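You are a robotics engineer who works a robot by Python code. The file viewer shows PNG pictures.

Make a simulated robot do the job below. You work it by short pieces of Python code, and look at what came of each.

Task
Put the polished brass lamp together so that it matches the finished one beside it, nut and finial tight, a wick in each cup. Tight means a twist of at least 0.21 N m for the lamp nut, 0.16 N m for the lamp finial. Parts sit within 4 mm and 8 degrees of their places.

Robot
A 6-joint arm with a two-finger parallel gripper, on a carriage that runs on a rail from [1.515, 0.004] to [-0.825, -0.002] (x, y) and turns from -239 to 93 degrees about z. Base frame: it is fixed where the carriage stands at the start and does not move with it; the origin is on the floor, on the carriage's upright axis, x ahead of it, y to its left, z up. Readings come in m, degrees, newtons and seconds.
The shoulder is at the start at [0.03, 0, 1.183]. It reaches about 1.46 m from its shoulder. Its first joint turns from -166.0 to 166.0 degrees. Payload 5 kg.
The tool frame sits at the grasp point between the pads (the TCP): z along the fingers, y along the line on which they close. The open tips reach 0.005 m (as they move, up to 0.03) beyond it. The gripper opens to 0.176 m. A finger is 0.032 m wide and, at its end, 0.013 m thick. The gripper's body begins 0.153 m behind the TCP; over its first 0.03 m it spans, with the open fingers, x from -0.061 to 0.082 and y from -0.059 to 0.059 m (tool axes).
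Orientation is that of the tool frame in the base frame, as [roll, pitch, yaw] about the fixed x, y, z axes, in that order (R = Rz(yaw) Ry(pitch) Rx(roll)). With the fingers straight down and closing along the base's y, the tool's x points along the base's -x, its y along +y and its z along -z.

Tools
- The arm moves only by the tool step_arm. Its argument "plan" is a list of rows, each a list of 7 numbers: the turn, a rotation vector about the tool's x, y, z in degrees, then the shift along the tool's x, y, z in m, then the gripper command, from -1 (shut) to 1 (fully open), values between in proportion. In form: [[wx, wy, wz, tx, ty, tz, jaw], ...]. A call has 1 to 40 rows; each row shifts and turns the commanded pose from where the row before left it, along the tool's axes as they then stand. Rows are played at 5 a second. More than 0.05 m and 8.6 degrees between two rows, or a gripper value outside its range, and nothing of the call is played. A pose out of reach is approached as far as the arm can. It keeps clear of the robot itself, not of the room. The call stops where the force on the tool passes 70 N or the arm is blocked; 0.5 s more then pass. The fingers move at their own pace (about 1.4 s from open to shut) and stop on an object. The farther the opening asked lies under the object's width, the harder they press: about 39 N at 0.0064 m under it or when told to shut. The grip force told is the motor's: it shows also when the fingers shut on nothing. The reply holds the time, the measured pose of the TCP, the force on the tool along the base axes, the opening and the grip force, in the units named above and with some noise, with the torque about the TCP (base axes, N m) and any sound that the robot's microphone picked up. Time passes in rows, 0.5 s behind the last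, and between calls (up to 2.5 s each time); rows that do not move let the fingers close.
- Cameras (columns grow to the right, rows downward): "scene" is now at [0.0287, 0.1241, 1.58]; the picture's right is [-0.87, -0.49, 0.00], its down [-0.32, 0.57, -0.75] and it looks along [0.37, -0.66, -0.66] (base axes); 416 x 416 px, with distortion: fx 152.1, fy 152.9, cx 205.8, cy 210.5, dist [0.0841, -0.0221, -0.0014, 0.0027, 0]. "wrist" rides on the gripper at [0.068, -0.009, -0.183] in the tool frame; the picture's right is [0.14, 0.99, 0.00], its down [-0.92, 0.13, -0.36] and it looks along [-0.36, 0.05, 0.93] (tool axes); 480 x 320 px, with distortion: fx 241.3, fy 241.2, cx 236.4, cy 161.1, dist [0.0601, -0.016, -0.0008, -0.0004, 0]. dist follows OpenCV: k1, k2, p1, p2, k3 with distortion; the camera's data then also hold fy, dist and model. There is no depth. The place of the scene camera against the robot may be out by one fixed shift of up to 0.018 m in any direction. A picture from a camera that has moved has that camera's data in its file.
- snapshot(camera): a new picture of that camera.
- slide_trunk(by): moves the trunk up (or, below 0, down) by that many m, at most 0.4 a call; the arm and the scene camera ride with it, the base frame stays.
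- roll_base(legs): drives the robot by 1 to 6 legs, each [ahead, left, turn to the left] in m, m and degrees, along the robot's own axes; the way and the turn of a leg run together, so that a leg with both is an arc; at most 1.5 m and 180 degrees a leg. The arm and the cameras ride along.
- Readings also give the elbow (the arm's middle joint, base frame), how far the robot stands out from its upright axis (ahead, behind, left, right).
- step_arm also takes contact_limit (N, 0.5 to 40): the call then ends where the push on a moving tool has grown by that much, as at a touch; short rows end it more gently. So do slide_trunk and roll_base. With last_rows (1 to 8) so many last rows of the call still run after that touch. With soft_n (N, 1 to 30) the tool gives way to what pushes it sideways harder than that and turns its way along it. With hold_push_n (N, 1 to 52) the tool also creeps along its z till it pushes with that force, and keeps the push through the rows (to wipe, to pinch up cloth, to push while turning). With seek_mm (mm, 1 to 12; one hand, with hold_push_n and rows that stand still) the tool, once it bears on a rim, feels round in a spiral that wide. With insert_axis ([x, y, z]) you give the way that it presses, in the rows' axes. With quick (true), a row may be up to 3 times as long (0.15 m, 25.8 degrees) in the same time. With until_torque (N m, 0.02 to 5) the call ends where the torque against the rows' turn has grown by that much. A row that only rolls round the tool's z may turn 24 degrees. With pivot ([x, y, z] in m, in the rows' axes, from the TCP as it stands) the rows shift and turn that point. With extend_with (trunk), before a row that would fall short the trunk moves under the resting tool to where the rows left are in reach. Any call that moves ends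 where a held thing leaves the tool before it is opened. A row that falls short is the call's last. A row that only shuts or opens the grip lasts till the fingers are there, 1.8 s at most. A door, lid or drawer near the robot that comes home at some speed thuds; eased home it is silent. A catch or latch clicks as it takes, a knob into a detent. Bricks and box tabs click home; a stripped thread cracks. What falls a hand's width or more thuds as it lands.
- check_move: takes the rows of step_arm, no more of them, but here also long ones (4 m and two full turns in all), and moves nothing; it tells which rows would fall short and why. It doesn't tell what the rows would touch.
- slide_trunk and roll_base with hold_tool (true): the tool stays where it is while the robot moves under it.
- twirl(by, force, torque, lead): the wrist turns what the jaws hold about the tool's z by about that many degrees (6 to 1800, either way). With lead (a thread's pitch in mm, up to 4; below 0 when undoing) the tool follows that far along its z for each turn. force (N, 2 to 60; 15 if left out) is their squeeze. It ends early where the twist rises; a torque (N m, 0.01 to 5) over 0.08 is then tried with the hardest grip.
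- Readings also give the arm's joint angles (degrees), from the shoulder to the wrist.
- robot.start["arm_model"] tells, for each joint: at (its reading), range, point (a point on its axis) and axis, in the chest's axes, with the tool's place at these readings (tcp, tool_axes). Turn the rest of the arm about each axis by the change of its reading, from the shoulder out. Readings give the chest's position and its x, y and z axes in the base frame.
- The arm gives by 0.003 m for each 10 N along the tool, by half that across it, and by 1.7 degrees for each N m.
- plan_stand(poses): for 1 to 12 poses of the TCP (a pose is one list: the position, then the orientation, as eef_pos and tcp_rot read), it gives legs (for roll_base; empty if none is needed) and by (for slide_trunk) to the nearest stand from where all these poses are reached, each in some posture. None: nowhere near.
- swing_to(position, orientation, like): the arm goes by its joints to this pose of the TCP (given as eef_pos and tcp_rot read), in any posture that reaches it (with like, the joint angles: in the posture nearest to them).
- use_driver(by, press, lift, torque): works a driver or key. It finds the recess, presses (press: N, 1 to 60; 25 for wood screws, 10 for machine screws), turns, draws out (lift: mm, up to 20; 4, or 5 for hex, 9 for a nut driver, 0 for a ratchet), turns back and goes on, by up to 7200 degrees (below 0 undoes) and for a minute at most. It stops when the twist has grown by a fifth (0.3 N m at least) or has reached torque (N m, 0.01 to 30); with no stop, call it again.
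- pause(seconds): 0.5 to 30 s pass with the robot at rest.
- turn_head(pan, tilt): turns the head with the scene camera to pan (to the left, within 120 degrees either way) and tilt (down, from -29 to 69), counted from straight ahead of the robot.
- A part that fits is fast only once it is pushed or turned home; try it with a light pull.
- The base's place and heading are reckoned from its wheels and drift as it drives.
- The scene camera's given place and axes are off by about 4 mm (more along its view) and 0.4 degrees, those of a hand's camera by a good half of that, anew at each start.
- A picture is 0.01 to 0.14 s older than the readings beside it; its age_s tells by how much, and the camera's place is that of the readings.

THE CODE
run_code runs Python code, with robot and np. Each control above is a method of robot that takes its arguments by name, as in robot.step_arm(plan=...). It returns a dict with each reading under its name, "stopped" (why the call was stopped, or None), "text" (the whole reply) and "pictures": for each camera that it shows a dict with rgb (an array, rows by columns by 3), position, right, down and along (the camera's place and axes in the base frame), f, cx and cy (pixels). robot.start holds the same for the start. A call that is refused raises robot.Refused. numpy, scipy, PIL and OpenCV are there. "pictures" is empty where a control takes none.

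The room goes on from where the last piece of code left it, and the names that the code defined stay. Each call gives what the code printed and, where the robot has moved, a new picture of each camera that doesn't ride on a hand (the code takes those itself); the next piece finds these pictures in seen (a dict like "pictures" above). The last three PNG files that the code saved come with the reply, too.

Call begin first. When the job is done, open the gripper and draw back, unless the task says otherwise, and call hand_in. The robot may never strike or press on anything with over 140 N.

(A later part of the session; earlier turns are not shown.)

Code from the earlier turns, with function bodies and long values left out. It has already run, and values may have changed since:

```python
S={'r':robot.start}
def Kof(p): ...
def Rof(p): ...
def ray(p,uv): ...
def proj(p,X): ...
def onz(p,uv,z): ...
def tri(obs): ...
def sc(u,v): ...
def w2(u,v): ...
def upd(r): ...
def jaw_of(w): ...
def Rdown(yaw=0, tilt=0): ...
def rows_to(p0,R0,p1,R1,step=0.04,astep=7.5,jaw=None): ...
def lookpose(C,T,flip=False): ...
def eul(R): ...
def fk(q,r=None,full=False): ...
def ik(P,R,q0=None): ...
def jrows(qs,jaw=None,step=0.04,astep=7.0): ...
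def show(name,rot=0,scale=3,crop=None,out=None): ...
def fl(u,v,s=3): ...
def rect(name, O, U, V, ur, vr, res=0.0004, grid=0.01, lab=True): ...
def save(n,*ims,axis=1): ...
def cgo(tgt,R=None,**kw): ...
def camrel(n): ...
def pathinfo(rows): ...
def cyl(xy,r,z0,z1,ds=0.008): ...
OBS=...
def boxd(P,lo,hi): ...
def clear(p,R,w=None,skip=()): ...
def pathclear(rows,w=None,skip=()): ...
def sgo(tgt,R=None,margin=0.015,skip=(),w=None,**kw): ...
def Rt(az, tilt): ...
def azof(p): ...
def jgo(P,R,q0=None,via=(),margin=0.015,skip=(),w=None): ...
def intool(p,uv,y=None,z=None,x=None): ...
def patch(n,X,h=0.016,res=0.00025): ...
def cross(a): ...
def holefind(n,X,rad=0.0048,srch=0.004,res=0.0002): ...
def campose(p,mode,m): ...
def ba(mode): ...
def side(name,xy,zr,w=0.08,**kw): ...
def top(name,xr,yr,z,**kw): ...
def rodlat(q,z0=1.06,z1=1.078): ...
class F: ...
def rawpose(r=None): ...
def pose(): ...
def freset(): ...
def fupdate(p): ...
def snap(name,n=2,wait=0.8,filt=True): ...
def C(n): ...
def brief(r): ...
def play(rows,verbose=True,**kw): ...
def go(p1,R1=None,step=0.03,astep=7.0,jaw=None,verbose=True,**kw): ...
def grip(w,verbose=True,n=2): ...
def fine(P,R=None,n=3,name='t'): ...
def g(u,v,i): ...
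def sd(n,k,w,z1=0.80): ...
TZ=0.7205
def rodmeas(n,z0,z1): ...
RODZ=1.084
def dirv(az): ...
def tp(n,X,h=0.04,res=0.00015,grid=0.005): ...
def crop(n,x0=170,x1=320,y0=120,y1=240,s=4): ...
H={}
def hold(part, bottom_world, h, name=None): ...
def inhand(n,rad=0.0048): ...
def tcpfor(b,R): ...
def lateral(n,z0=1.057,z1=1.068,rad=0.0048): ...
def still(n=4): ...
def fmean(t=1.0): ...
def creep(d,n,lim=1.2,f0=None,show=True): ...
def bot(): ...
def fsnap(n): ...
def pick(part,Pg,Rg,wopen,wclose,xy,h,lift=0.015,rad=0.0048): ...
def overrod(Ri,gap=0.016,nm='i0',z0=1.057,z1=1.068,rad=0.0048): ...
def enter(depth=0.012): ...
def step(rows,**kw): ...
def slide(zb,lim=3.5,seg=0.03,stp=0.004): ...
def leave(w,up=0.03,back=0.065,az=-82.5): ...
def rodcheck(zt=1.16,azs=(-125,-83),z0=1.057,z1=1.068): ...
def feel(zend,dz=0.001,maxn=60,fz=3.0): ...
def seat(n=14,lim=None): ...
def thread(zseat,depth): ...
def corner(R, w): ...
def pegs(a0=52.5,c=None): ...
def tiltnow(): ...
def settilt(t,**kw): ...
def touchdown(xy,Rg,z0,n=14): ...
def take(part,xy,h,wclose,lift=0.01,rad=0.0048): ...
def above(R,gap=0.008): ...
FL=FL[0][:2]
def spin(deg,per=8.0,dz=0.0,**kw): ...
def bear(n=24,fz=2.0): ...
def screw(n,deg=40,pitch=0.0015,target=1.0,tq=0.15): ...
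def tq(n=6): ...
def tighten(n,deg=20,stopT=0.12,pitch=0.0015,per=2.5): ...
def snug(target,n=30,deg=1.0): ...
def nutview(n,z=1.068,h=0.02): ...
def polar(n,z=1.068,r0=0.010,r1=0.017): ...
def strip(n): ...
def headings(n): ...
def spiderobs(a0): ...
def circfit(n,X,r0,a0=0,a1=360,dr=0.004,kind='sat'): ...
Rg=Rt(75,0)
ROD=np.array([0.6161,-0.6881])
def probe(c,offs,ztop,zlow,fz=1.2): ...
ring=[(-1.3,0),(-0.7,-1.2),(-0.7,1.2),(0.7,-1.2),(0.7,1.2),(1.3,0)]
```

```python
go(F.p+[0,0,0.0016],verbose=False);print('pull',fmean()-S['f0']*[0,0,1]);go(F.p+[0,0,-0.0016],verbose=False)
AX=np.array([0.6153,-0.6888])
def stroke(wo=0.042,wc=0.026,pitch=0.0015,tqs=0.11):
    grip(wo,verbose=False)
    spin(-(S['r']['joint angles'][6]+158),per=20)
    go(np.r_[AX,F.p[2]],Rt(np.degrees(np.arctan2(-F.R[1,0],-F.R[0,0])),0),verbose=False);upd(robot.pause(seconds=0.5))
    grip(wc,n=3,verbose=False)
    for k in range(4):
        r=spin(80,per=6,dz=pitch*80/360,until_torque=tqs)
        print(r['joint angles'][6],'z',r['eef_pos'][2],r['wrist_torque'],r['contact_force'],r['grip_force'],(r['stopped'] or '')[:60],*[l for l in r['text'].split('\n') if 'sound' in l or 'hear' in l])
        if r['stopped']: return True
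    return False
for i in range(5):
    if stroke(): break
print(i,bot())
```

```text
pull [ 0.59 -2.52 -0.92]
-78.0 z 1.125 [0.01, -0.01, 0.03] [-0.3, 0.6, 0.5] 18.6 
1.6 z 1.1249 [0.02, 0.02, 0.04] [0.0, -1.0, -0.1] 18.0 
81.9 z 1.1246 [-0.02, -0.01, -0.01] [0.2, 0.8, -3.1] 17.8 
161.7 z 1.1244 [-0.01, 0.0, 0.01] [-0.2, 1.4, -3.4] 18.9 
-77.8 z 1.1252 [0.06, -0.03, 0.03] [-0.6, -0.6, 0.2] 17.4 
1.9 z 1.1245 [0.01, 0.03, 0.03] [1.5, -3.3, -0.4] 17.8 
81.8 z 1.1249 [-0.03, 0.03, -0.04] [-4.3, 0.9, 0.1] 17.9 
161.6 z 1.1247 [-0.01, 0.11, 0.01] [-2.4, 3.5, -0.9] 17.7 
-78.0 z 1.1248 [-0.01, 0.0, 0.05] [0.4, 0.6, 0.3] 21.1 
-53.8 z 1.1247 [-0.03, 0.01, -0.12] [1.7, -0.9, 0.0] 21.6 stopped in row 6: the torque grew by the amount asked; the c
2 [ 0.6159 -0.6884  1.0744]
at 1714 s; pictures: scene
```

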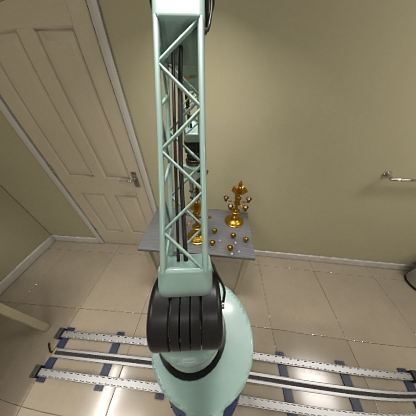

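```python
grip(0.06,verbose=False);go(F.p+[0,0,0.07],step=0.012,verbose=False)
OBS['stack']=np.r_[OBS['stack'],cyl(AX,0.015,1.06,1.125),cyl(AX,0.006,1.12,1.15)]
sgo(np.r_[AX,1.21],Rt(-83,0),verbose=False,margin=0.005);grip(0.176,verbose=False)
sgo([0.78,-0.68,1.21],Rt(-70,0),verbose=False);settilt(45)
Pv,Rv2=lookpose([0.90,-0.60,1.13],[AX[0],AX[1],1.08]);print(Pv,ik(Pv,Rv2,[50,50,0,110,110,-60,-20]))
sgo([0.80,-0.66,1.16],Rt(-120,52),verbose=False)
sgo(Pv,Rv2,verbose=False);fine(Pv,Rv2,n=4,name='v2');print(S['r']['joint angles'])
save('r1',side('v2',AX,(1.02,1.16),0.04,res=0.00015,grid=0.005),side('a4',FL,(1.02,1.16),0.04,res=0.00015,grid=0.005))
```

```text
[69.9, 27.8, 0.0, 139.3, -0.4, -32.0, 0.0]
[ 0.7145 -0.6577  1.0953] (array([ 51.9,  53.5,   0. , 106.5, 122.7, -69. , -19.6]), np.float64(0.0))
fine err [-0.09  0.24  0.22] sd 0.34
[51.9, 53.6, 0.0, 106.4, 122.9, -69.2, -19.7]
at 1735 s; pictures: scene, r1.png
```

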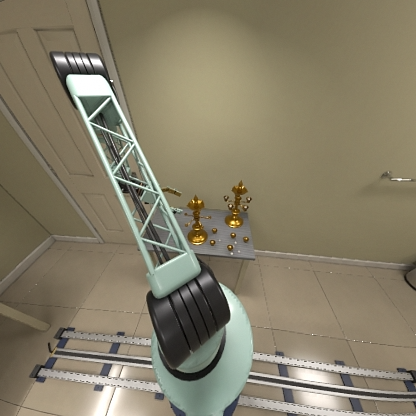

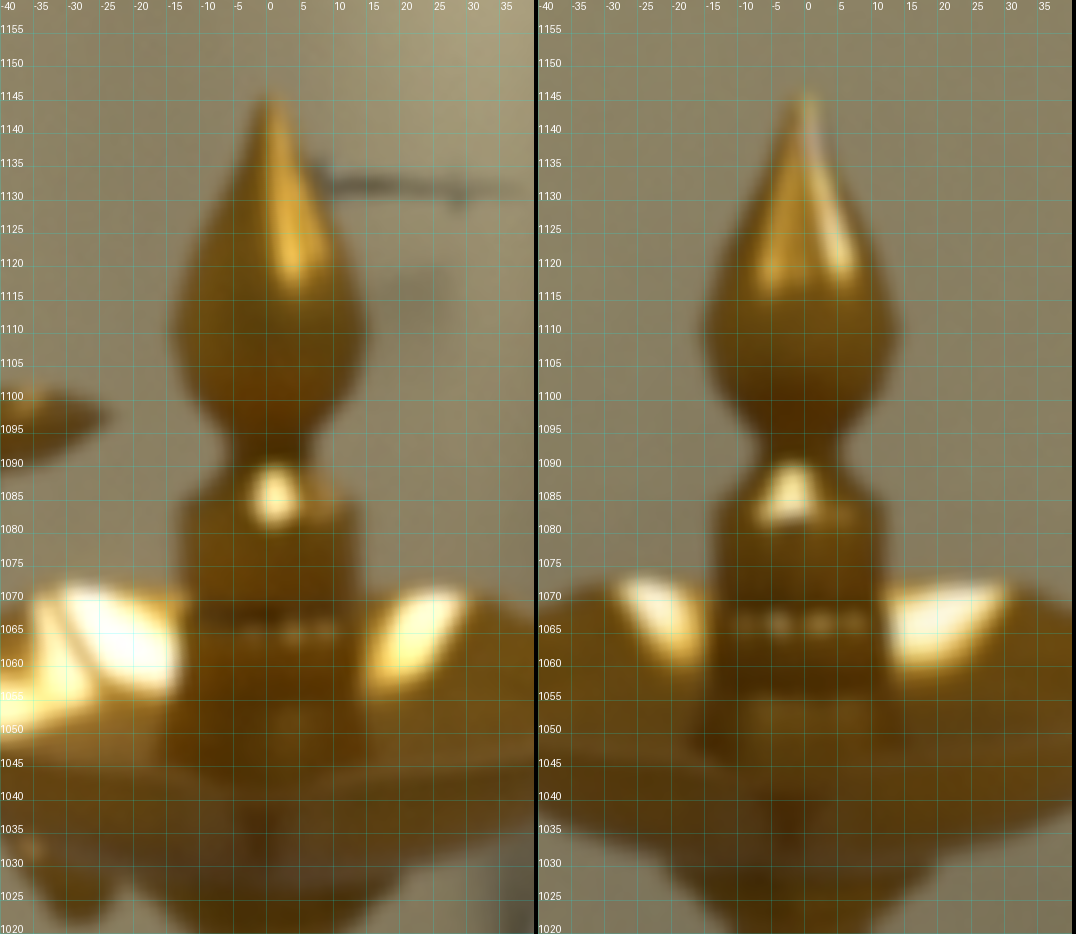

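```python
sgo([0.80,-0.66,1.20],Rt(-110,50),verbose=False);sgo([0.78,-0.68,1.21],Rt(-70,45),verbose=False);settilt(0)
grip(0.046,verbose=False);Rg=Rt(60,0)
sgo(np.r_[AX,1.21],Rt(-10,0),verbose=False,margin=0.005);go(np.r_[AX,1.20],Rg,verbose=False)
fine(np.r_[AX,1.19],Rg,n=4,name='t');r=go(np.r_[AX,1.127],Rg,step=0.005,contact_limit=3,verbose=False);assert not r['stopped']
fine(np.r_[AX,1.121],Rg,name='t')
grip(0.02,n=4);last=[]
for i in range(28):
    dg=10 if (not last or max(last[-2:])<0.13) else 4
    r=spin(dg,per=dg/4);last.append(r['wrist_torque'][2])
    print(r['joint angles'][6],r['wrist_torque'],r['contact_force'],r['opening'],r['grip_force'],r['stopped'],*[l for l in r['text'].split('\n') if 'sound' in l or 'hear' in l])
    if len(last)>2 and np.mean(last[-3:])>0.25: break
```

```text
[69.9, 32.3, 0.0, 106.4, 0.0, 41.5, -0.1]
fine err [ 0.06 -0.15 -0.15] sd 0.34
fine err [ 0.1   0.02 -0.05] sd 0.35
t 1760.7 est [ 0.6154 -0.6888  1.1209] pos [0.6159, -0.6888, 1.1216] rot [-179.8, 0.1, -120.2] F [0.27, -1.49, 0.9] open 0.0301 gf 33.5 stop None
-133.4 [-0.02, 0.01, 0.29] [0.9, 0.0, 0.2] 0.0301 33.5 None
-129.6 [0.01, 0.03, 0.28] [-1.0, -0.1, 0.5] 0.0301 34.3 None
-125.5 [-0.01, -0.02, 0.31] [1.1, -3.7, 0.3] 0.0301 33.7 None
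at 1764 s; pictures: scene
```

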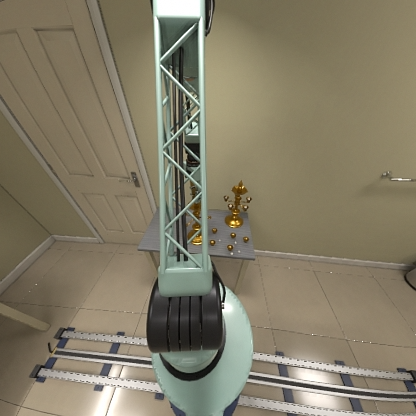

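```python
grip(0.06,verbose=False);go(F.p+[0,0,0.07],step=0.012,verbose=False)
sgo(np.r_[AX,1.20],Rt(-10,0),verbose=False,margin=0.005);sgo(np.r_[AX,1.20],Rt(-90,0),verbose=False,margin=0.005);grip(0.176,verbose=False)
fine(np.r_[AX,1.13],Rt(-90,0),n=4,name='t3')
save('r1',*headings('t3'))
```

```text
fine err [ 0.31 -0.28  0.21] sd 0.34
at 1779 s; pictures: scene, r1.png
```

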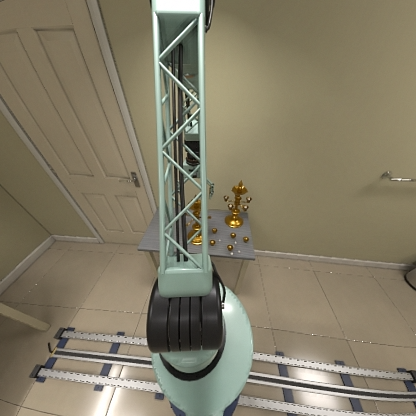

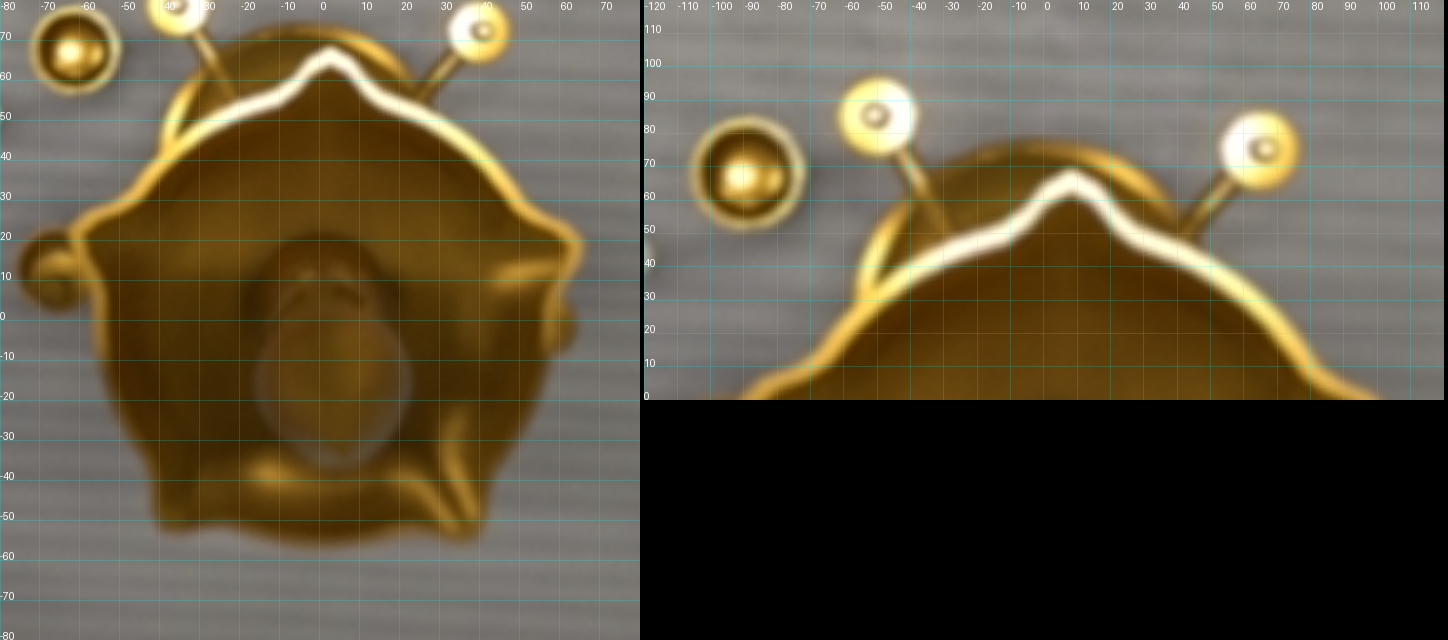

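```python
A0=49.0;OBS['spider']=spiderobs(A0)
sgo(np.r_[AX,1.20],verbose=False,margin=0.005);grip(0.14,verbose=False)
sgo([0.40,-0.68,1.20],verbose=False)
sgo([0.385,-0.66,0.87],verbose=False,step=0.02);fine([0.385,-0.66,0.85],Rt(-90,0),name='u0');print(S['r']['joint angles'])
CUP={'cup1':(0.4744,-0.7438),'cup2':(0.485,-0.619),'cup3':(0.3508,-0.5852),'cup4':(0.321,-0.707),'cup5':(0.223,-0.679)}
for k,xy in CUP.items():
    o=[]
    for n in('u0','d0','d1','d2'):
        try:
            uv=proj(C(n),np.r_[xy,0.748])[0]
            if not(30<uv[0]<450 and 25<uv[1]<280): continue
            c=circfit(n,np.r_[xy,0.748],0.0235);print(k,n,c)
        except Exception as e: print(k,n,e)
save('r1',top('u0',(0.18,0.56),(-0.80,-0.51),0.748,res=0.0003,grid=0.02))
```

```text
fine err [ 0.01  0.21 -0.28] sd 0.38
[102.3, 58.2, 0.0, 115.0, 0.4, 6.6, -12.3]
cup1 u0 (array([ 0.4756, -0.7408,  0.748 ]), np.float64(23.64), 0.86)
cup1 d0 (array([ 0.478, -0.743,  0.748]), np.float64(21.26), 0.1)
cup1 d1 (array([ 0.4771, -0.7439,  0.748 ]), np.float64(21.21), 0.11)
cup1 d2 (array([ 0.4766, -0.7438,  0.748 ]), np.float64(21.57), 0.17)
cup2 u0 (array([ 0.4846, -0.619 ,  0.748 ]), np.float64(23.93), 0.33)
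cup2 d0 (array([ 0.4855, -0.6203,  0.748 ]), np.float64(23.94), 0.37)
cup2 d1 (array([ 0.4873, -0.6195,  0.748 ]), np.float64(21.29), 0.17)
cup2 d2 (array([ 0.4869, -0.62  ,  0.748 ]), np.float64(21.63), 0.15)
cup3 u0 (array([ 0.3511, -0.5869,  0.748 ]), np.float64(20.92), 0.14)
cup3 d0 (array([ 0.3519, -0.5874,  0.748 ]), np.float64(20.25), 0.08)
cup3 d1 (array([ 0.3515, -0.5877,  0.748 ]), np.float64(22.17), 0.3)
cup4 u0 (array([ 0.3231, -0.7082,  0.748 ]), np.float64(22.15), 0.18)
cup4 d0 (array([ 0.3231, -0.7082,  0.748 ]), np.float64(21.47), 0.09)
cup4 d1 (array([ 0.3222, -0.7089,  0.748 ]), np.float64(21.76), 0.1)
cup5 u0 (array([ 0.2242, -0.6803,  0.748 ]), np.float64(22.23), 0.1)
cup5 d0 (array([ 0.2242, -0.6799,  0.748 ]), np.float64(21.92), 0.1)
cup5 d1 (array([ 0.2213, -0.6778,  0.748 ]), np.float64(24.29), 1.09)
at 1790 s; pictures: scene, r1.png
```

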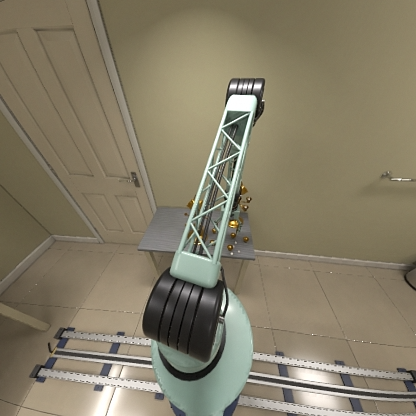

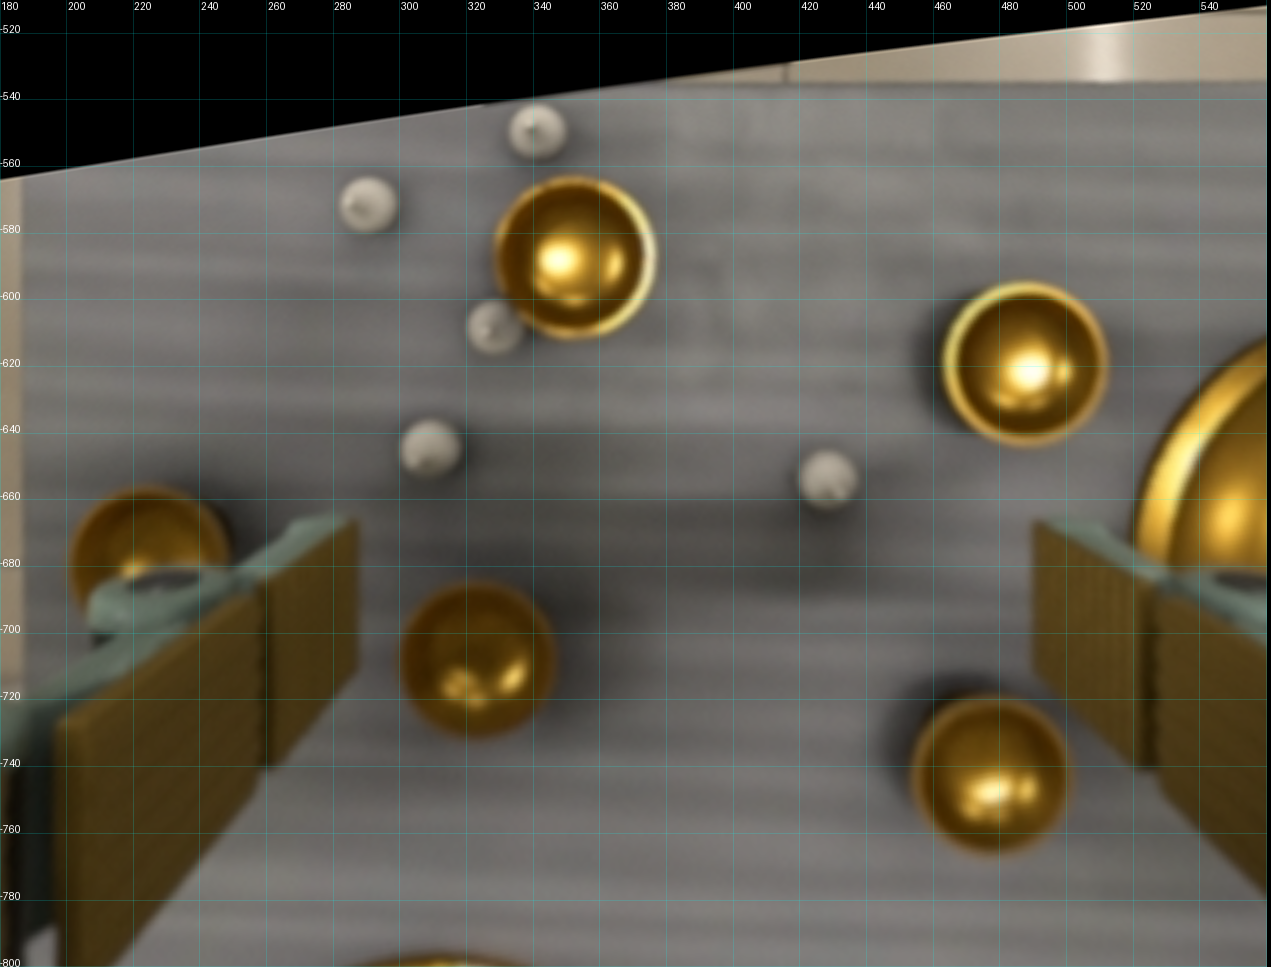

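```python
CUP={'cup1':(0.4774,-0.7433),'cup2':(0.4873,-0.6196),'cup3':(0.3517,-0.5874),'cup4':(0.3229,-0.7083),'cup5':(0.2240,-0.680)}
def ringp(a,r,z): return np.r_[AX+r*dirv(a)[:2],z]
def arc(a0,a1,r,z,tilt=0,margin=0.012):
    n=int(np.ceil(abs(a1-a0)/6));p,R=pose();rows=[]
    for a in np.linspace(a0,a1,n+1)[1:]:
        p1=ringp(a,r,z);R1=Rt(a-180,tilt);rows+=rows_to(p,R,p1,R1,step=0.02);p,R=p1,R1
    b=pathclear(rows);bad={k:v for k,v in b.items() if min(v)<margin};assert not bad,bad
    t=robot.check_move(plan=rows[:40])['text'];assert 'every' in t,t
    return play(rows,verbose=False)
grip(0.07,verbose=False)
sgo([0.42,-0.69,1.03],verbose=False);sgo([0.46,-0.70,1.03],Rt(-40,0),verbose=False)
sgo(ringp(193,0.13,1.03),Rt(13,0),verbose=False)
arc(193,260,0.125,1.03);prev=260
for k,a in [(3,260),(2,193),(1,121),(0,49),(4,-23)]:
    if a!=prev: arc(prev,a,0.115,1.02)
    prev=a;P=pegs(A0,AX)[k]
    fine(ringp(a,0.112,1.0),Rt(a-180,0),n=3,name='g%d'%k);print(k,S['r']['joint angles'])
save('r1',*[tp('g%d'%k,np.r_[pegs(A0,AX)[k][:2],0.927],0.018,0.00012) for k in range(5)])
```

```text
fine err [ 0.07 -0.33 -0.16] sd 0.38
3 [85.3, 50.6, 0.0, 99.6, 0.2, 29.7, -165.1]
fine err [ 0.26  0.08 -0.39] sd 0.37
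2 [91.7, 46.7, 0.0, 111.8, -0.4, 21.8, -104.1]
fine err [ 0.08  0.04 -0.1 ] sd 0.37
1 [87.2, 42.5, 0.0, 128.0, -0.3, 9.2, -27.1]
fine err [ 0.31 -0.08 -0.38] sd 0.38
0 [75.1, 43.5, 0.0, 123.6, -1.2, 12.9, 57.4]
fine err [-0.35  0.1  -0.25] sd 0.37
4 [75.6, 48.5, 0.0, 106.1, -0.1, 25.4, 127.9]
at 1831 s; pictures: scene, r1.png
```

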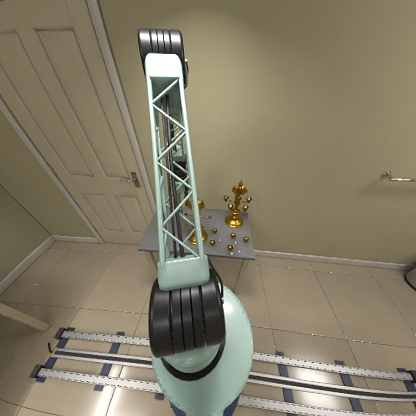

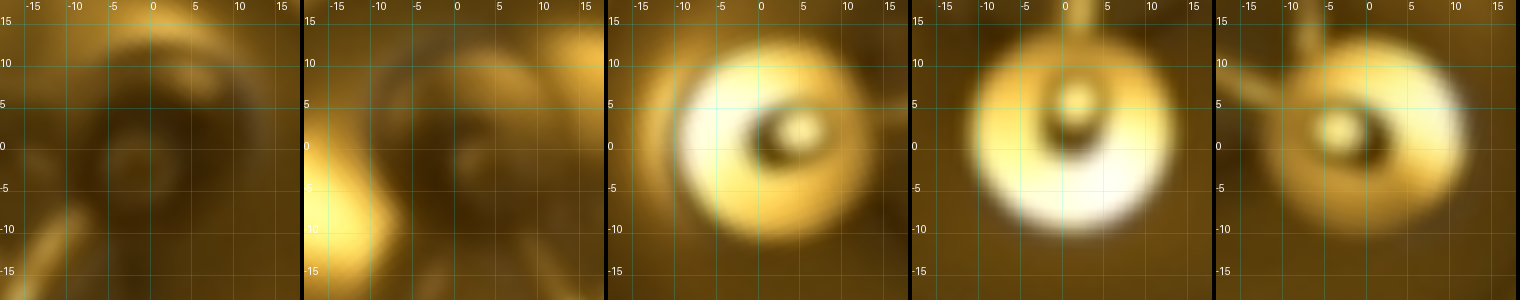

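```python
PC=AX+[0.0013,0.0012]
def PG(k,z=0.929,r=0.0977,a0=49.0): return np.r_[PC+r*dirv(a0+72*k)[:2],z]
rowsI=[]
for k in range(5):
    ims=[]
    for n in ['g%d'%k,'g%d'%((k+1)%5),'g%d'%((k-1)%5),'t3']:
        ims.append(tp(n,PG(k),0.018,0.00016))
    ims.append(side('g%d'%k,PG(k)[:2],(0.911,0.947),0.018,res=0.00016,grid=0.005))
    ims.append(side('g%d'%((k+1)%5),PG(k)[:2],(0.911,0.947),0.018,res=0.00016,grid=0.005))
    rowsI.append(np.concatenate([i[:225,:225] for i in ims],1))
save('r1',*rowsI,axis=0)
print(tri([(C('c2'),fl(769,668)),(C('c1'),fl(774,782)),(C('c0'),fl(754,352))]))
```

```text
(array([ 0.8746, -0.8054,  0.7407]), [array([-0.3, -0. ]), array([-0.3, -0. ]), array([ 0.4, -0.1])])
at 1831 s; pictures: r1.png
```

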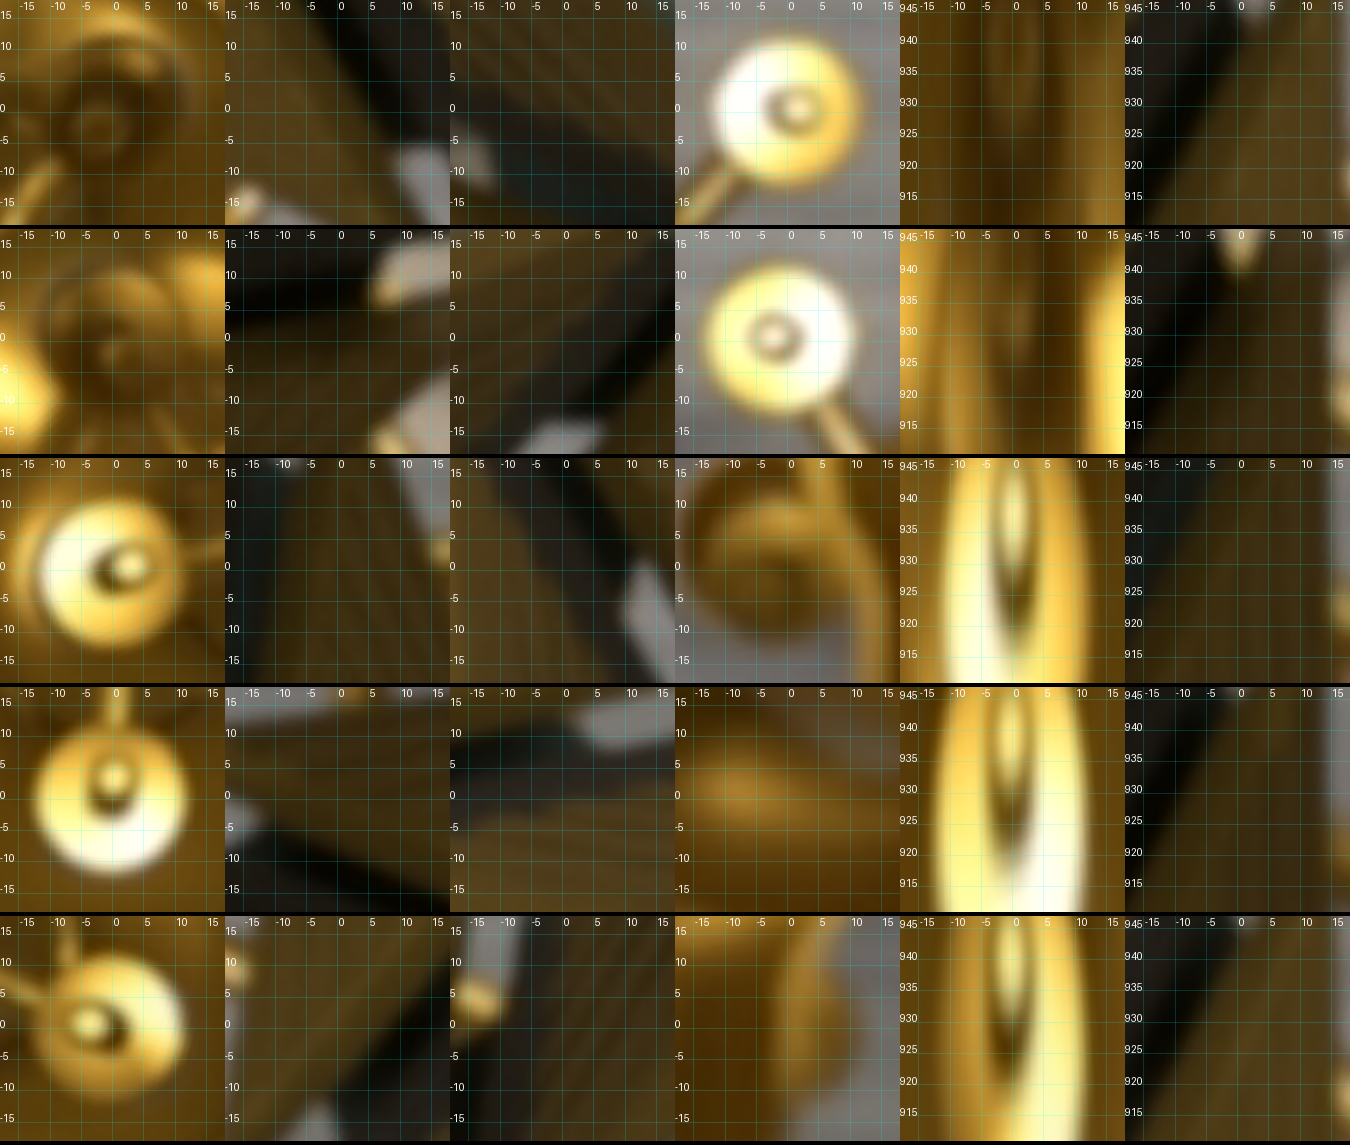

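```python
PC=np.array([0.6162,-0.6876])
arc(-23,49,0.13,1.03);arc(49,100,0.13,1.03)
p=ringp(100,0.13,1.03);print(S['r']['joint angles'])
for k,az in [('cup2',-59),('cup1',-35),('cup1',-20),('cup1',-50)]:
    for th in(25,30,35):
        Rg=Rt(az,th);Pg=np.r_[CUP[k],0.737]-0.005*dirv(az)-corner(Rg,0.047)
        o=[clear(Pg+[0,0,dz],Rg,0.062) for dz in(0,0.03)]
        print(k,az,th,{j:min(min(c[j]) for c in o) for j in('lamp','spider','stack','base')},ik(Pg,Rg,[100,65,0,130,-40,-50,-10])[0])
for k in(0,1):
    for th in(25,30):
        for z in(0.98,1.02): print(k,th,z,ik(np.r_[PG(k)[:2],z],Rt(49+72*k-180,th),[80,50,0,130,40-80*k,-40,0])[0])
```

```text
[83.3, 38.7, 0.0, 131.5, 0.3, 9.6, -3.3]
cup2 -59 25 {'lamp': 0.166, 'spider': 0.029, 'stack': 0.064, 'base': 0.02} [102.9  69.1   0.  130.  -26.4 -40.9 -20.2]
cup2 -59 30 {'lamp': 0.172, 'spider': 0.046, 'stack': 0.066, 'base': 0.023} [105.2  71.    0.  131.5 -28.8 -48.1 -21.6]
cup2 -59 35 {'lamp': 0.177, 'spider': 0.062, 'stack': 0.067, 'base': 0.025} [107.6  73.2   0.  132.4 -31.5 -55.  -23.2]
cup1 -35 25 {'lamp': 0.033, 'spider': 0.016, 'stack': 0.056, 'base': 0.014} [104.3  68.3   0.  109.5 -73.5 -24.3   5. ]
cup1 -35 30 {'lamp': 0.033, 'spider': 0.033, 'stack': 0.059, 'base': 0.016} [106.6  69.4   0.  110.1 -72.2 -29.8   1.1]
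cup1 -35 35 {'lamp': 0.035, 'spider': 0.049, 'stack': 0.06, 'base': 0.018} [108.8  70.7   0.  110.2 -72.2 -35.3  -1.6]
cup1 -20 25 {'lamp': 0.017, 'spider': 0.029, 'stack': 0.063, 'base': 0.017} [105.   68.8   0.  104.7 -98.5 -25.2  15.3]
cup1 -20 30 {'lamp': 0.017, 'spider': 0.046, 'stack': 0.064, 'base': 0.019} [107.3  70.    0.  104.3 -96.9 -30.2  11.5]
cup1 -20 35 {'lamp': 0.017, 'spider': 0.063, 'stack': 0.065, 'base': 0.022} [109.5  71.3   0.  103.6 -96.4 -35.2   8.9]
cup1 -50 25 {'lamp': 0.043, 'spider': 0.003, 'stack': 0.044, 'base': 0.014} [102.7  68.    0.  113.7 -49.7 -26.   -3. ]
cup1 -50 30 {'lamp': 0.047, 'spider': 0.02, 'stack': 0.047, 'base': 0.015} [104.8  69.1   0.  115.1 -49.  -32.6  -6.3]
cup1 -50 35 {'lamp': 0.055, 'spider': 0.036, 'stack': 0.051, 'base': 0.016} [106.9  70.6   0.  116.  -49.5 -39.   -8.8]
0 25 0.98 [ 64.4  47.1   0.  131.1  70.6 -24.3  -4.1]
0 25 1.02 [ 64.4  43.    0.  131.4  78.8 -23.3 -13. ]
0 30 0.98 [ 62.   48.4   0.  132.   68.6 -30.2   0.8]
0 30 1.02 [ 62.   44.2   0.  132.5  74.8 -29.   -6.3]
1 25 0.98 [ 94.1  46.7   0.  140.9 -27.4 -31.5  -8.3]
1 25 1.02 [ 94.1  42.    0.  141.3 -31.1 -27.8  -4. ]
1 30 0.98 [ 95.9  48.5   0.  143.2 -27.6 -39.9 -10.8]
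1 30 1.02 [ 95.9  43.6   0.  143.7 -30.3 -36.1  -7.4]
at 1836 s; pictures: scene
```

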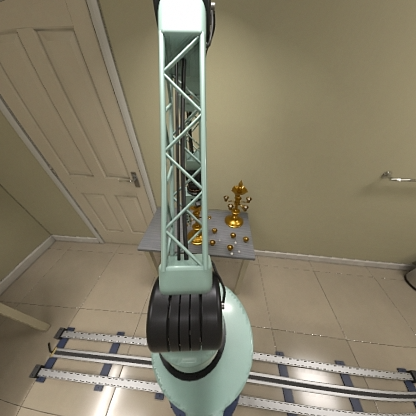

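```python
sgo([0.52,-0.56,1.04],Rt(-88,0),verbose=False)
sgo([0.42,-0.63,1.04],Rt(-99,0),verbose=False);settilt(30);grip(0.066,verbose=False)
Rg=Rt(-59,30);sgo([0.42,-0.61,0.98],Rg,astep=3,verbose=False)
def cupP(xy,az,R): return np.r_[xy,0.737]-0.005*dirv(az)-corner(R,0.047)
Pg=cupP(CUP['cup2'],-59,Rg)
sgo([0.43,-0.60,0.84],step=0.02,verbose=False)
sgo(Pg+[0,0,0.04],step=0.012,verbose=False)
fine(Pg+[0,0,0.028],Rg,name='m0');print(S['r']['joint angles'])
save('r1',tp('m0',np.r_[CUP['cup2'],0.749],0.032,0.00012),side('m0',CUP['cup2'],(0.70,0.78),0.032,res=0.00014,grid=0.005))
```

```text
[99.7, 41.1, 0.0, 142.7, -0.1, -33.8, 0.2]
fine err [ 0.11 -0.07  0.22] sd 0.38
[105.3, 68.0, 0.0, 133.0, -30.0, -46.6, -20.2]
at 1852 s; pictures: scene, r1.png
```

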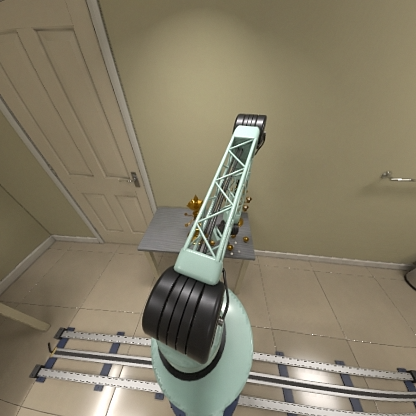

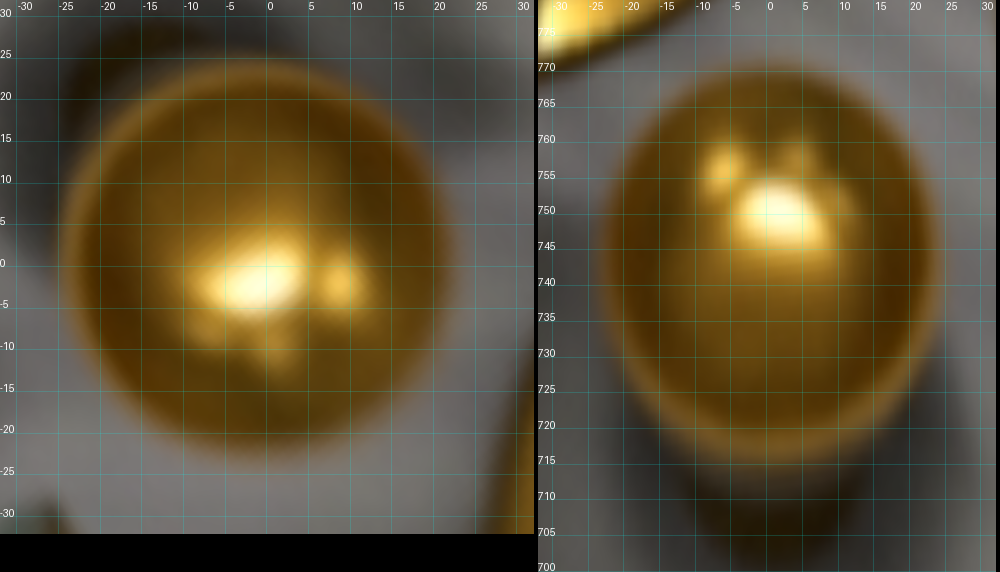

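```python
HC=0.028
def cuphand(n):
    q=C(n);p,R=q['tcp'];X=p+R@(H['b']+H['up']*HC);c,r_,e=circfit(n,X,0.0215,dr=0.003)
    f=-R[:,0].copy();f[2]=0;f/=np.linalg.norm(f)
    print(n,'rim off: ahead %.2f, y %.2f  r %.1f e %.2f'%((c-X)@f*1000,(c-X)@R[:,1]*1000,r_,e));return c-X
def pickcup(xy,Pg,Rg,wo=0.062):
    if abs(S['r']['opening']-wo)>0.005: grip(wo,verbose=False)
    r=go(Pg+[0,0,0.006],Rg,step=0.005,contact_limit=3,verbose=False);assert not r['stopped']
    fine(Pg,Rg,n=3,name='p0');hold('cup',np.r_[xy,TZ],HC);print(H['b']);cuphand('p0')
    grip(0.042,n=4);fsnap('p1');H['b'][1]=0;cuphand('p1')
    go(F.p+[0,0,0.03],step=0.003,verbose=False);snap('p2');brief(S['r']);cuphand('p2')
    save('r1',crop('p0',y0=100),crop('p2',y0=100))
xy=np.array([0.4868,-0.6196]);Pg=cupP(xy,-59,Rg)
pickcup(xy,Pg,Rg,0.066)
assert 0.044<S['r']['opening']<0.052
sgo([0.47,-0.61,0.82],step=0.01,verbose=False);sgo([0.44,-0.60,0.86],step=0.012,verbose=False)
sgo([0.45,-0.60,1.02],step=0.02,verbose=False)
PEGZ=0.939
sgo(tcpfor(np.r_[PG(1)[:2],PEGZ+0.025],Rg),Rg,step=0.012,verbose=False)
fine(tcpfor(np.r_[PG(1)[:2],PEGZ+0.022],Rg),Rg,n=4,name='i0');print(S['r']['joint angles']);cuphand('i0')
save('r2',side('i0',PG(1)[:2],(0.90,1.02),0.035,res=0.00016,grid=0.005))
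```

```text
fine err [ 0.21 -0.16 -0.15] sd 0.33
[ 0.02   -0.0001  0.0453]
p0 rim off: ahead -0.09, y 1.12  r 22.0 e 0.15
t 1858.6 est [ 0.4842 -0.615   0.7698] pos [0.4852, -0.6154, 0.7702] rot [179.6, 29.9, 121.3] F [0.09, -0.05, 0.3] open 0.048 gf 29.1 stop None
p1 rim off: ahead -0.08, y 0.17  r 21.8 e 0.20
t 1862.5 est [ 0.4841 -0.6149  0.7999] pos [0.4847, -0.6152, 0.7995] rot [179.5, 29.9, 121.2] F [-0.18, -0.13, -1.4] open 0.048 gf 29.5 stop None
p2 rim off: ahead -0.40, y 0.33  r 22.1 e 0.22
fine err [ 0.3  -0.26 -0.1 ] sd 0.34
[96.1, 44.6, 0.0, 143.9, -29.8, -36.8, -8.8]
i0 rim off: ahead -0.15, y 0.12  r 22.3 e 0.21
at 1874 s; pictures: scene, r1.png, r2.png
```

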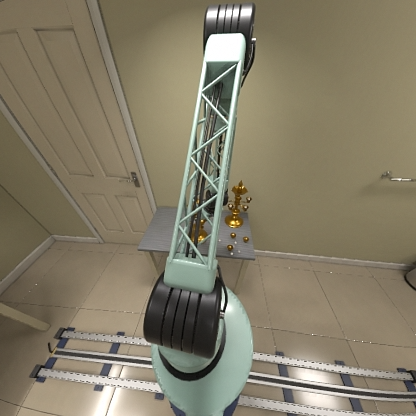

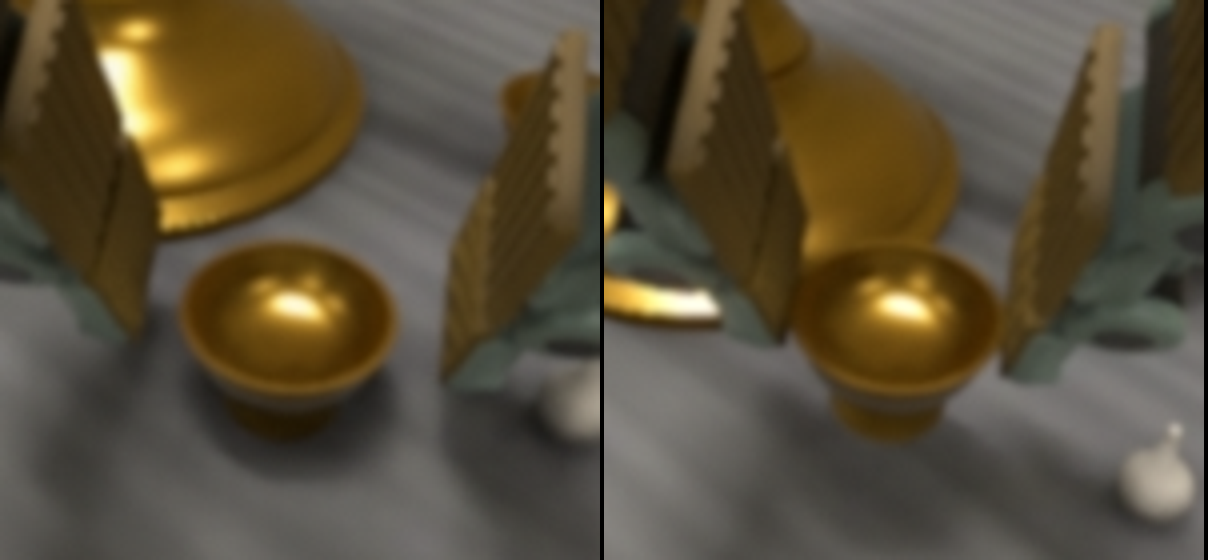

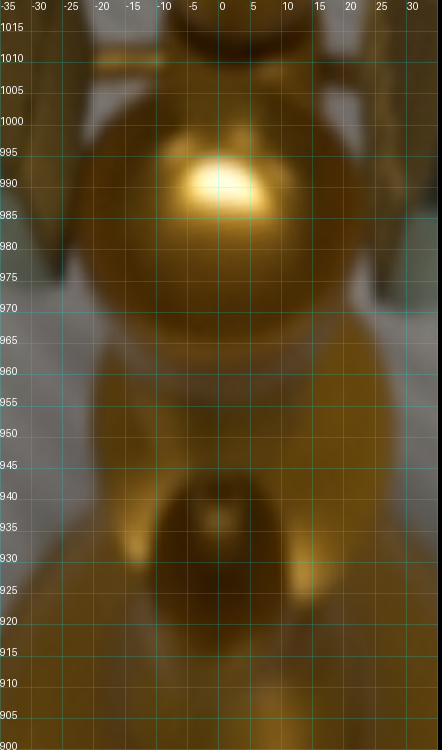

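```python
def setcup(zs=0.929):
    go(F.p+[0,0,PEGZ+0.004-bot()[2]],step=0.003,verbose=False);S['f0']=fmean(1.5)
    for i in range(30):
        df=fmean(0.7)-S['f0']*[0,0,1];lat=np.hypot(*df[:2]);d=np.zeros(3)
        if np.linalg.norm(df)>0.7: print('  ',np.round(bot(),4),np.round(df,1))
        if df[2]>1.6 and (lat<0.7 or bot()[2]<zs+0.003): break
        if lat>0.6: d[:2]=df[:2]/lat*min(0.0005,lat*0.0004)
        if df[2]<1.6: d[2]=-0.001 if df[2]<0.6 else -0.0005
        step(rows_to(*pose(),F.p+d,F.R))
        if bot()[2]<zs-0.004: break
    fsnap('i1');cuphand('i1');print('bottom',bot());return bot()[2]<zs+0.003
ok=setcup();print(ok)
save('r1',crop('i0',y0=100,y1=270),crop('i1',y0=100,y1=270))
```

```text
[ 0.5661 -0.6041  0.933 ] [0.9 0.7 0.5]
   [ 0.5665 -0.6038  0.932 ] [0.6 0.2 4.1]
i1 rim off: ahead -0.41, y 0.21  r 22.3 e 0.34
bottom [ 0.5665 -0.6038  0.932 ]
False
at 1892 s; pictures: scene, r1.png
```

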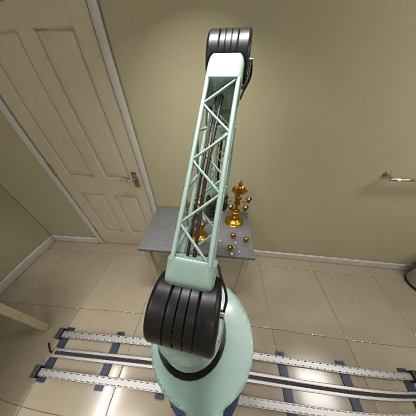

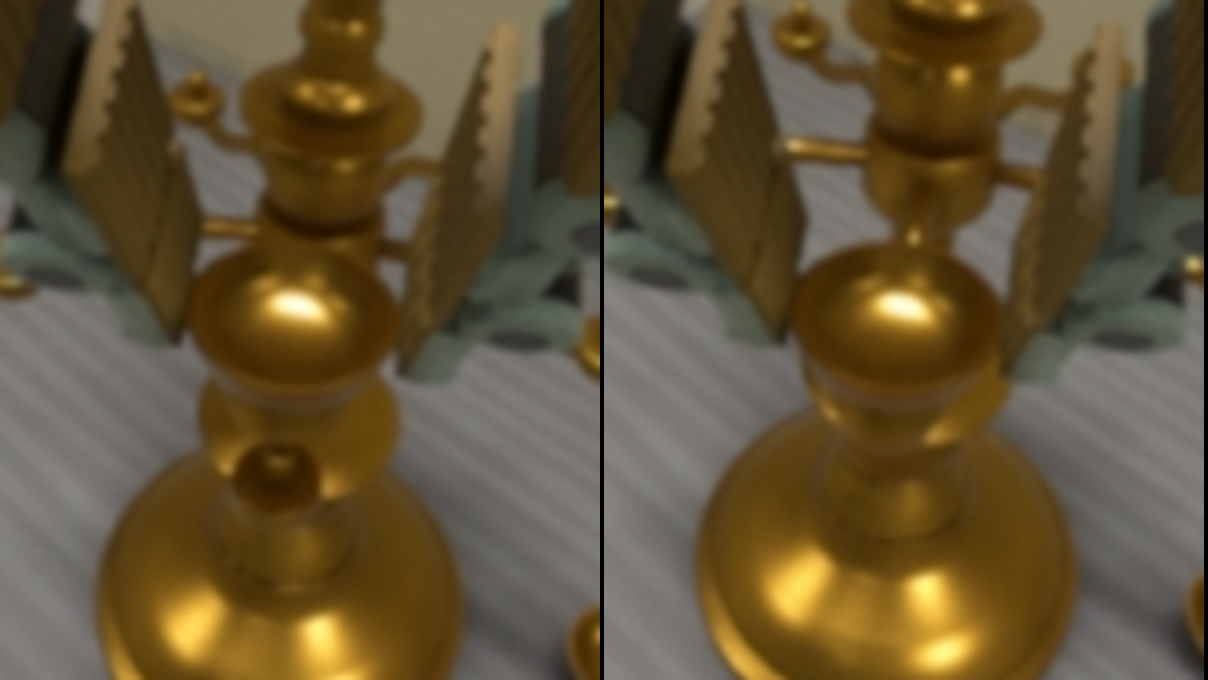

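```python
for nm,o in [('L',[('a6',(505,697)),('a1',(535,706)),('a2',(580,428))]),('R',[('a6',(866,755)),('a1',(803,742))])]:
    print(nm,tri([(C(n),fl(*uv)) for n,uv in o]))
for k in range(5):
    X=np.r_[pegs(52.5,FL)[k][:2],0.96]
    if k<3:
        c=circfit('b0',X,0.0225,dr=0.004);print(k,c)
go(F.p+[0,0,0.0018],verbose=False);print(fmean()-S['f0']*[0,0,1]);c0=F.p.copy()
for d in [(2,0),(-2,0),(0,2),(0,-2)]:
    go(c0+np.r_[d,0]/1000,verbose=False,step=0.001);print(d,np.round(fmean()-S['f0']*[0,0,1],1))
go(c0,verbose=False,step=0.001);fsnap('i2');cuphand('i2')
P=pegs(52.5,FL)
save('r1',side('a2',P[0][:2],(0.90,0.99),0.035,res=0.00015,grid=0.005),side('a2',P[1][:2],(0.90,0.99),0.035,res=0.00015,grid=0.005),side('v0',PG(0)[:2],(0.90,0.99),0.035,res=0.00015,grid=0.005))
```

```text
L (array([ 0.3649, -0.8237,  0.9589]), [array([-0.6,  0.5]), array([ 0.2, -0.4]), array([0.3, 0.1])])
R (array([ 0.2483, -0.8201,  0.9577]), [array([0. , 2.5]), array([ 0. , -1.8])])
0 (array([ 0.3644, -0.8232,  0.96  ]), np.float64(19.53), 0.11)
1 (array([ 0.2487, -0.8205,  0.96  ]), np.float64(20.31), 0.21)
2 (array([ 0.2113, -0.9295,  0.96  ]), np.float64(21.12), 0.4)
[-1.1   1.59 -3.07]
(2, 0) [-5.7  1.7 -0.9]
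(-2, 0) [2.4 1.1 0.3]
(0, 2) [-0.1 -2.3  0.6]
(0, -2) [-0.6  2.5 -0.9]
i2 rim off: ahead -0.50, y 0.11  r 22.2 e 0.37
at 1902 s; pictures: scene, r1.png
```

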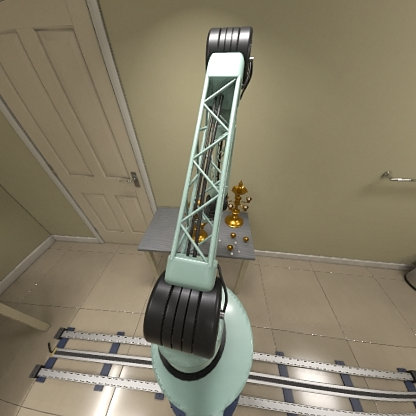

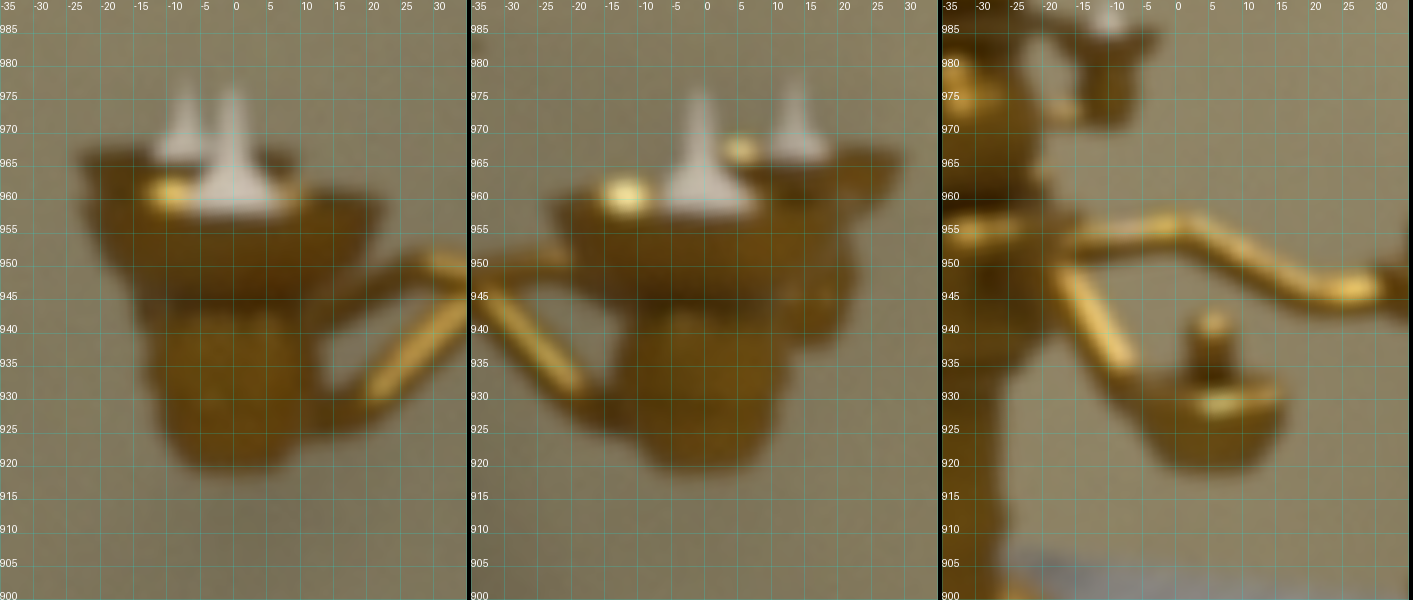

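```python
PEGZ=0.943;SEAT=0.932
def snd(r): return [l for l in r['text'].split('\n') if 'sound' in l.lower() or 'hear' in l.lower() or 'click' in l.lower()]
def home(fmax=7.0):
    for i in range(10):
        r=step(rows_to(*pose(),F.p+[0,0,-0.0007],F.R));df=fmean(0.6)-S['f0']*[0,0,1];print('  push',np.round(bot(),4),S['r']['eef_pos'][2],np.round(df,1),*snd(r))
        if df[2]>fmax: break
    go(F.p+[0,0,max(0,df[2]-1.0)*0.00026],verbose=False);print('  rest',np.round(bot(),4),np.round(fmean()-S['f0']*[0,0,1],1))
home()
for i in range(3):
    go(F.p+[0,0,0.0007],verbose=False);print('  pull',np.round(bot(),4),S['r']['eef_pos'][2],np.round(fmean()-S['f0']*[0,0,1],1))
home(5)
```

```text
push [ 0.5665 -0.6038  0.9331] 0.9831 [ 0.2  0.4 -0.1]
  push [ 0.5665 -0.6038  0.9324] 0.9811 [-0.8 -0.3 -0.1]
  push [ 0.5665 -0.6038  0.9317] 0.981 [-0.2 -0.   3.9]
  push [ 0.5665 -0.6038  0.931 ] 0.981 [ 0.1 -0.   3.8]
  push [ 0.5665 -0.6038  0.9303] 0.981 [0.2 0.3 3.7]
  push [ 0.5665 -0.6038  0.9296] 0.9809 [0.4 0.9 7.2]
  rest [ 0.5665 -0.6038  0.9312] [0.2 0.1 4.6]
  pull [ 0.5665 -0.6038  0.9319] 0.981 [ 0.2 -0.4  1. ]
  pull [ 0.5665 -0.6038  0.9326] 0.981 [0.  0.  0.9]
  pull [ 0.5665 -0.6038  0.9333] 0.9817 [-0.6  1.3 -0.3]
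  push [ 0.5665 -0.6038  0.9326] 0.9818 [-0.4  0.7  0.2]
  push [ 0.5665 -0.6038  0.9319] 0.9812 [0.  0.2 2.6]
  push [ 0.5665 -0.6038  0.9312] 0.9812 [ 0.4 -0.2  2.6]
  push [ 0.5665 -0.6038  0.9305] 0.9812 [-1.9  1.7  4. ]
  push [ 0.5665 -0.6038  0.9298] 0.9815 [0.2 0.3 7. ]
  rest [ 0.5665 -0.6038  0.9314] [ 0.6 -0.4  4.3]
at 1920 s; pictures: scene
```

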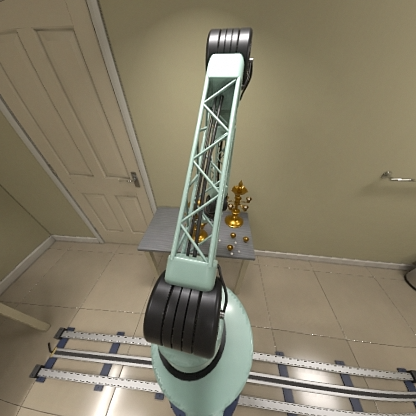

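```python
grip(0.066,verbose=False);go(F.p+[0,0,0.035],step=0.008,verbose=False);snap('l1')
def addcup(k): OBS['cups']=np.concatenate([OBS.get('cups',np.zeros((0,3))),cyl(PG(k)[:2],0.025,0.93,0.961)])
addcup(1)
sgo([0.44,-0.61,1.02],step=0.02,verbose=False,margin=0.008)
Rg=Rt(-40,30);Pg=cupP(CUP['cup1'],-40,Rg)
sgo([0.41,-0.66,0.92],Rt(-48,30),step=0.02,astep=3,verbose=False)
sgo([0.42,-0.70,0.83],Rg,step=0.015,astep=3,verbose=False)
sgo(Pg+[0,0,0.035],step=0.012,verbose=False)
fine(Pg+[0,0,0.028],Rg,name='m0');print(S['r']['joint angles'])
c=circfit('m0',np.r_[CUP['cup1'],0.7485],0.0215,dr=0.003);print(c,CUP['cup1'])
save('r1',tp('m0',np.r_[CUP['cup1'],0.7485],0.032,0.00012),tp('l1',PG(1,0.960),0.032,0.00012))
```

```text
fine err [-0.27  0.47 -0.03] sd 0.38
[106.2, 66.7, 0.0, 113.4, -65.5, -29.9, -0.2]
(array([ 0.4782, -0.7442,  0.7485]), np.float64(21.83), 0.11) (0.4774, -0.7433)
at 1934 s; pictures: scene, r1.png
```

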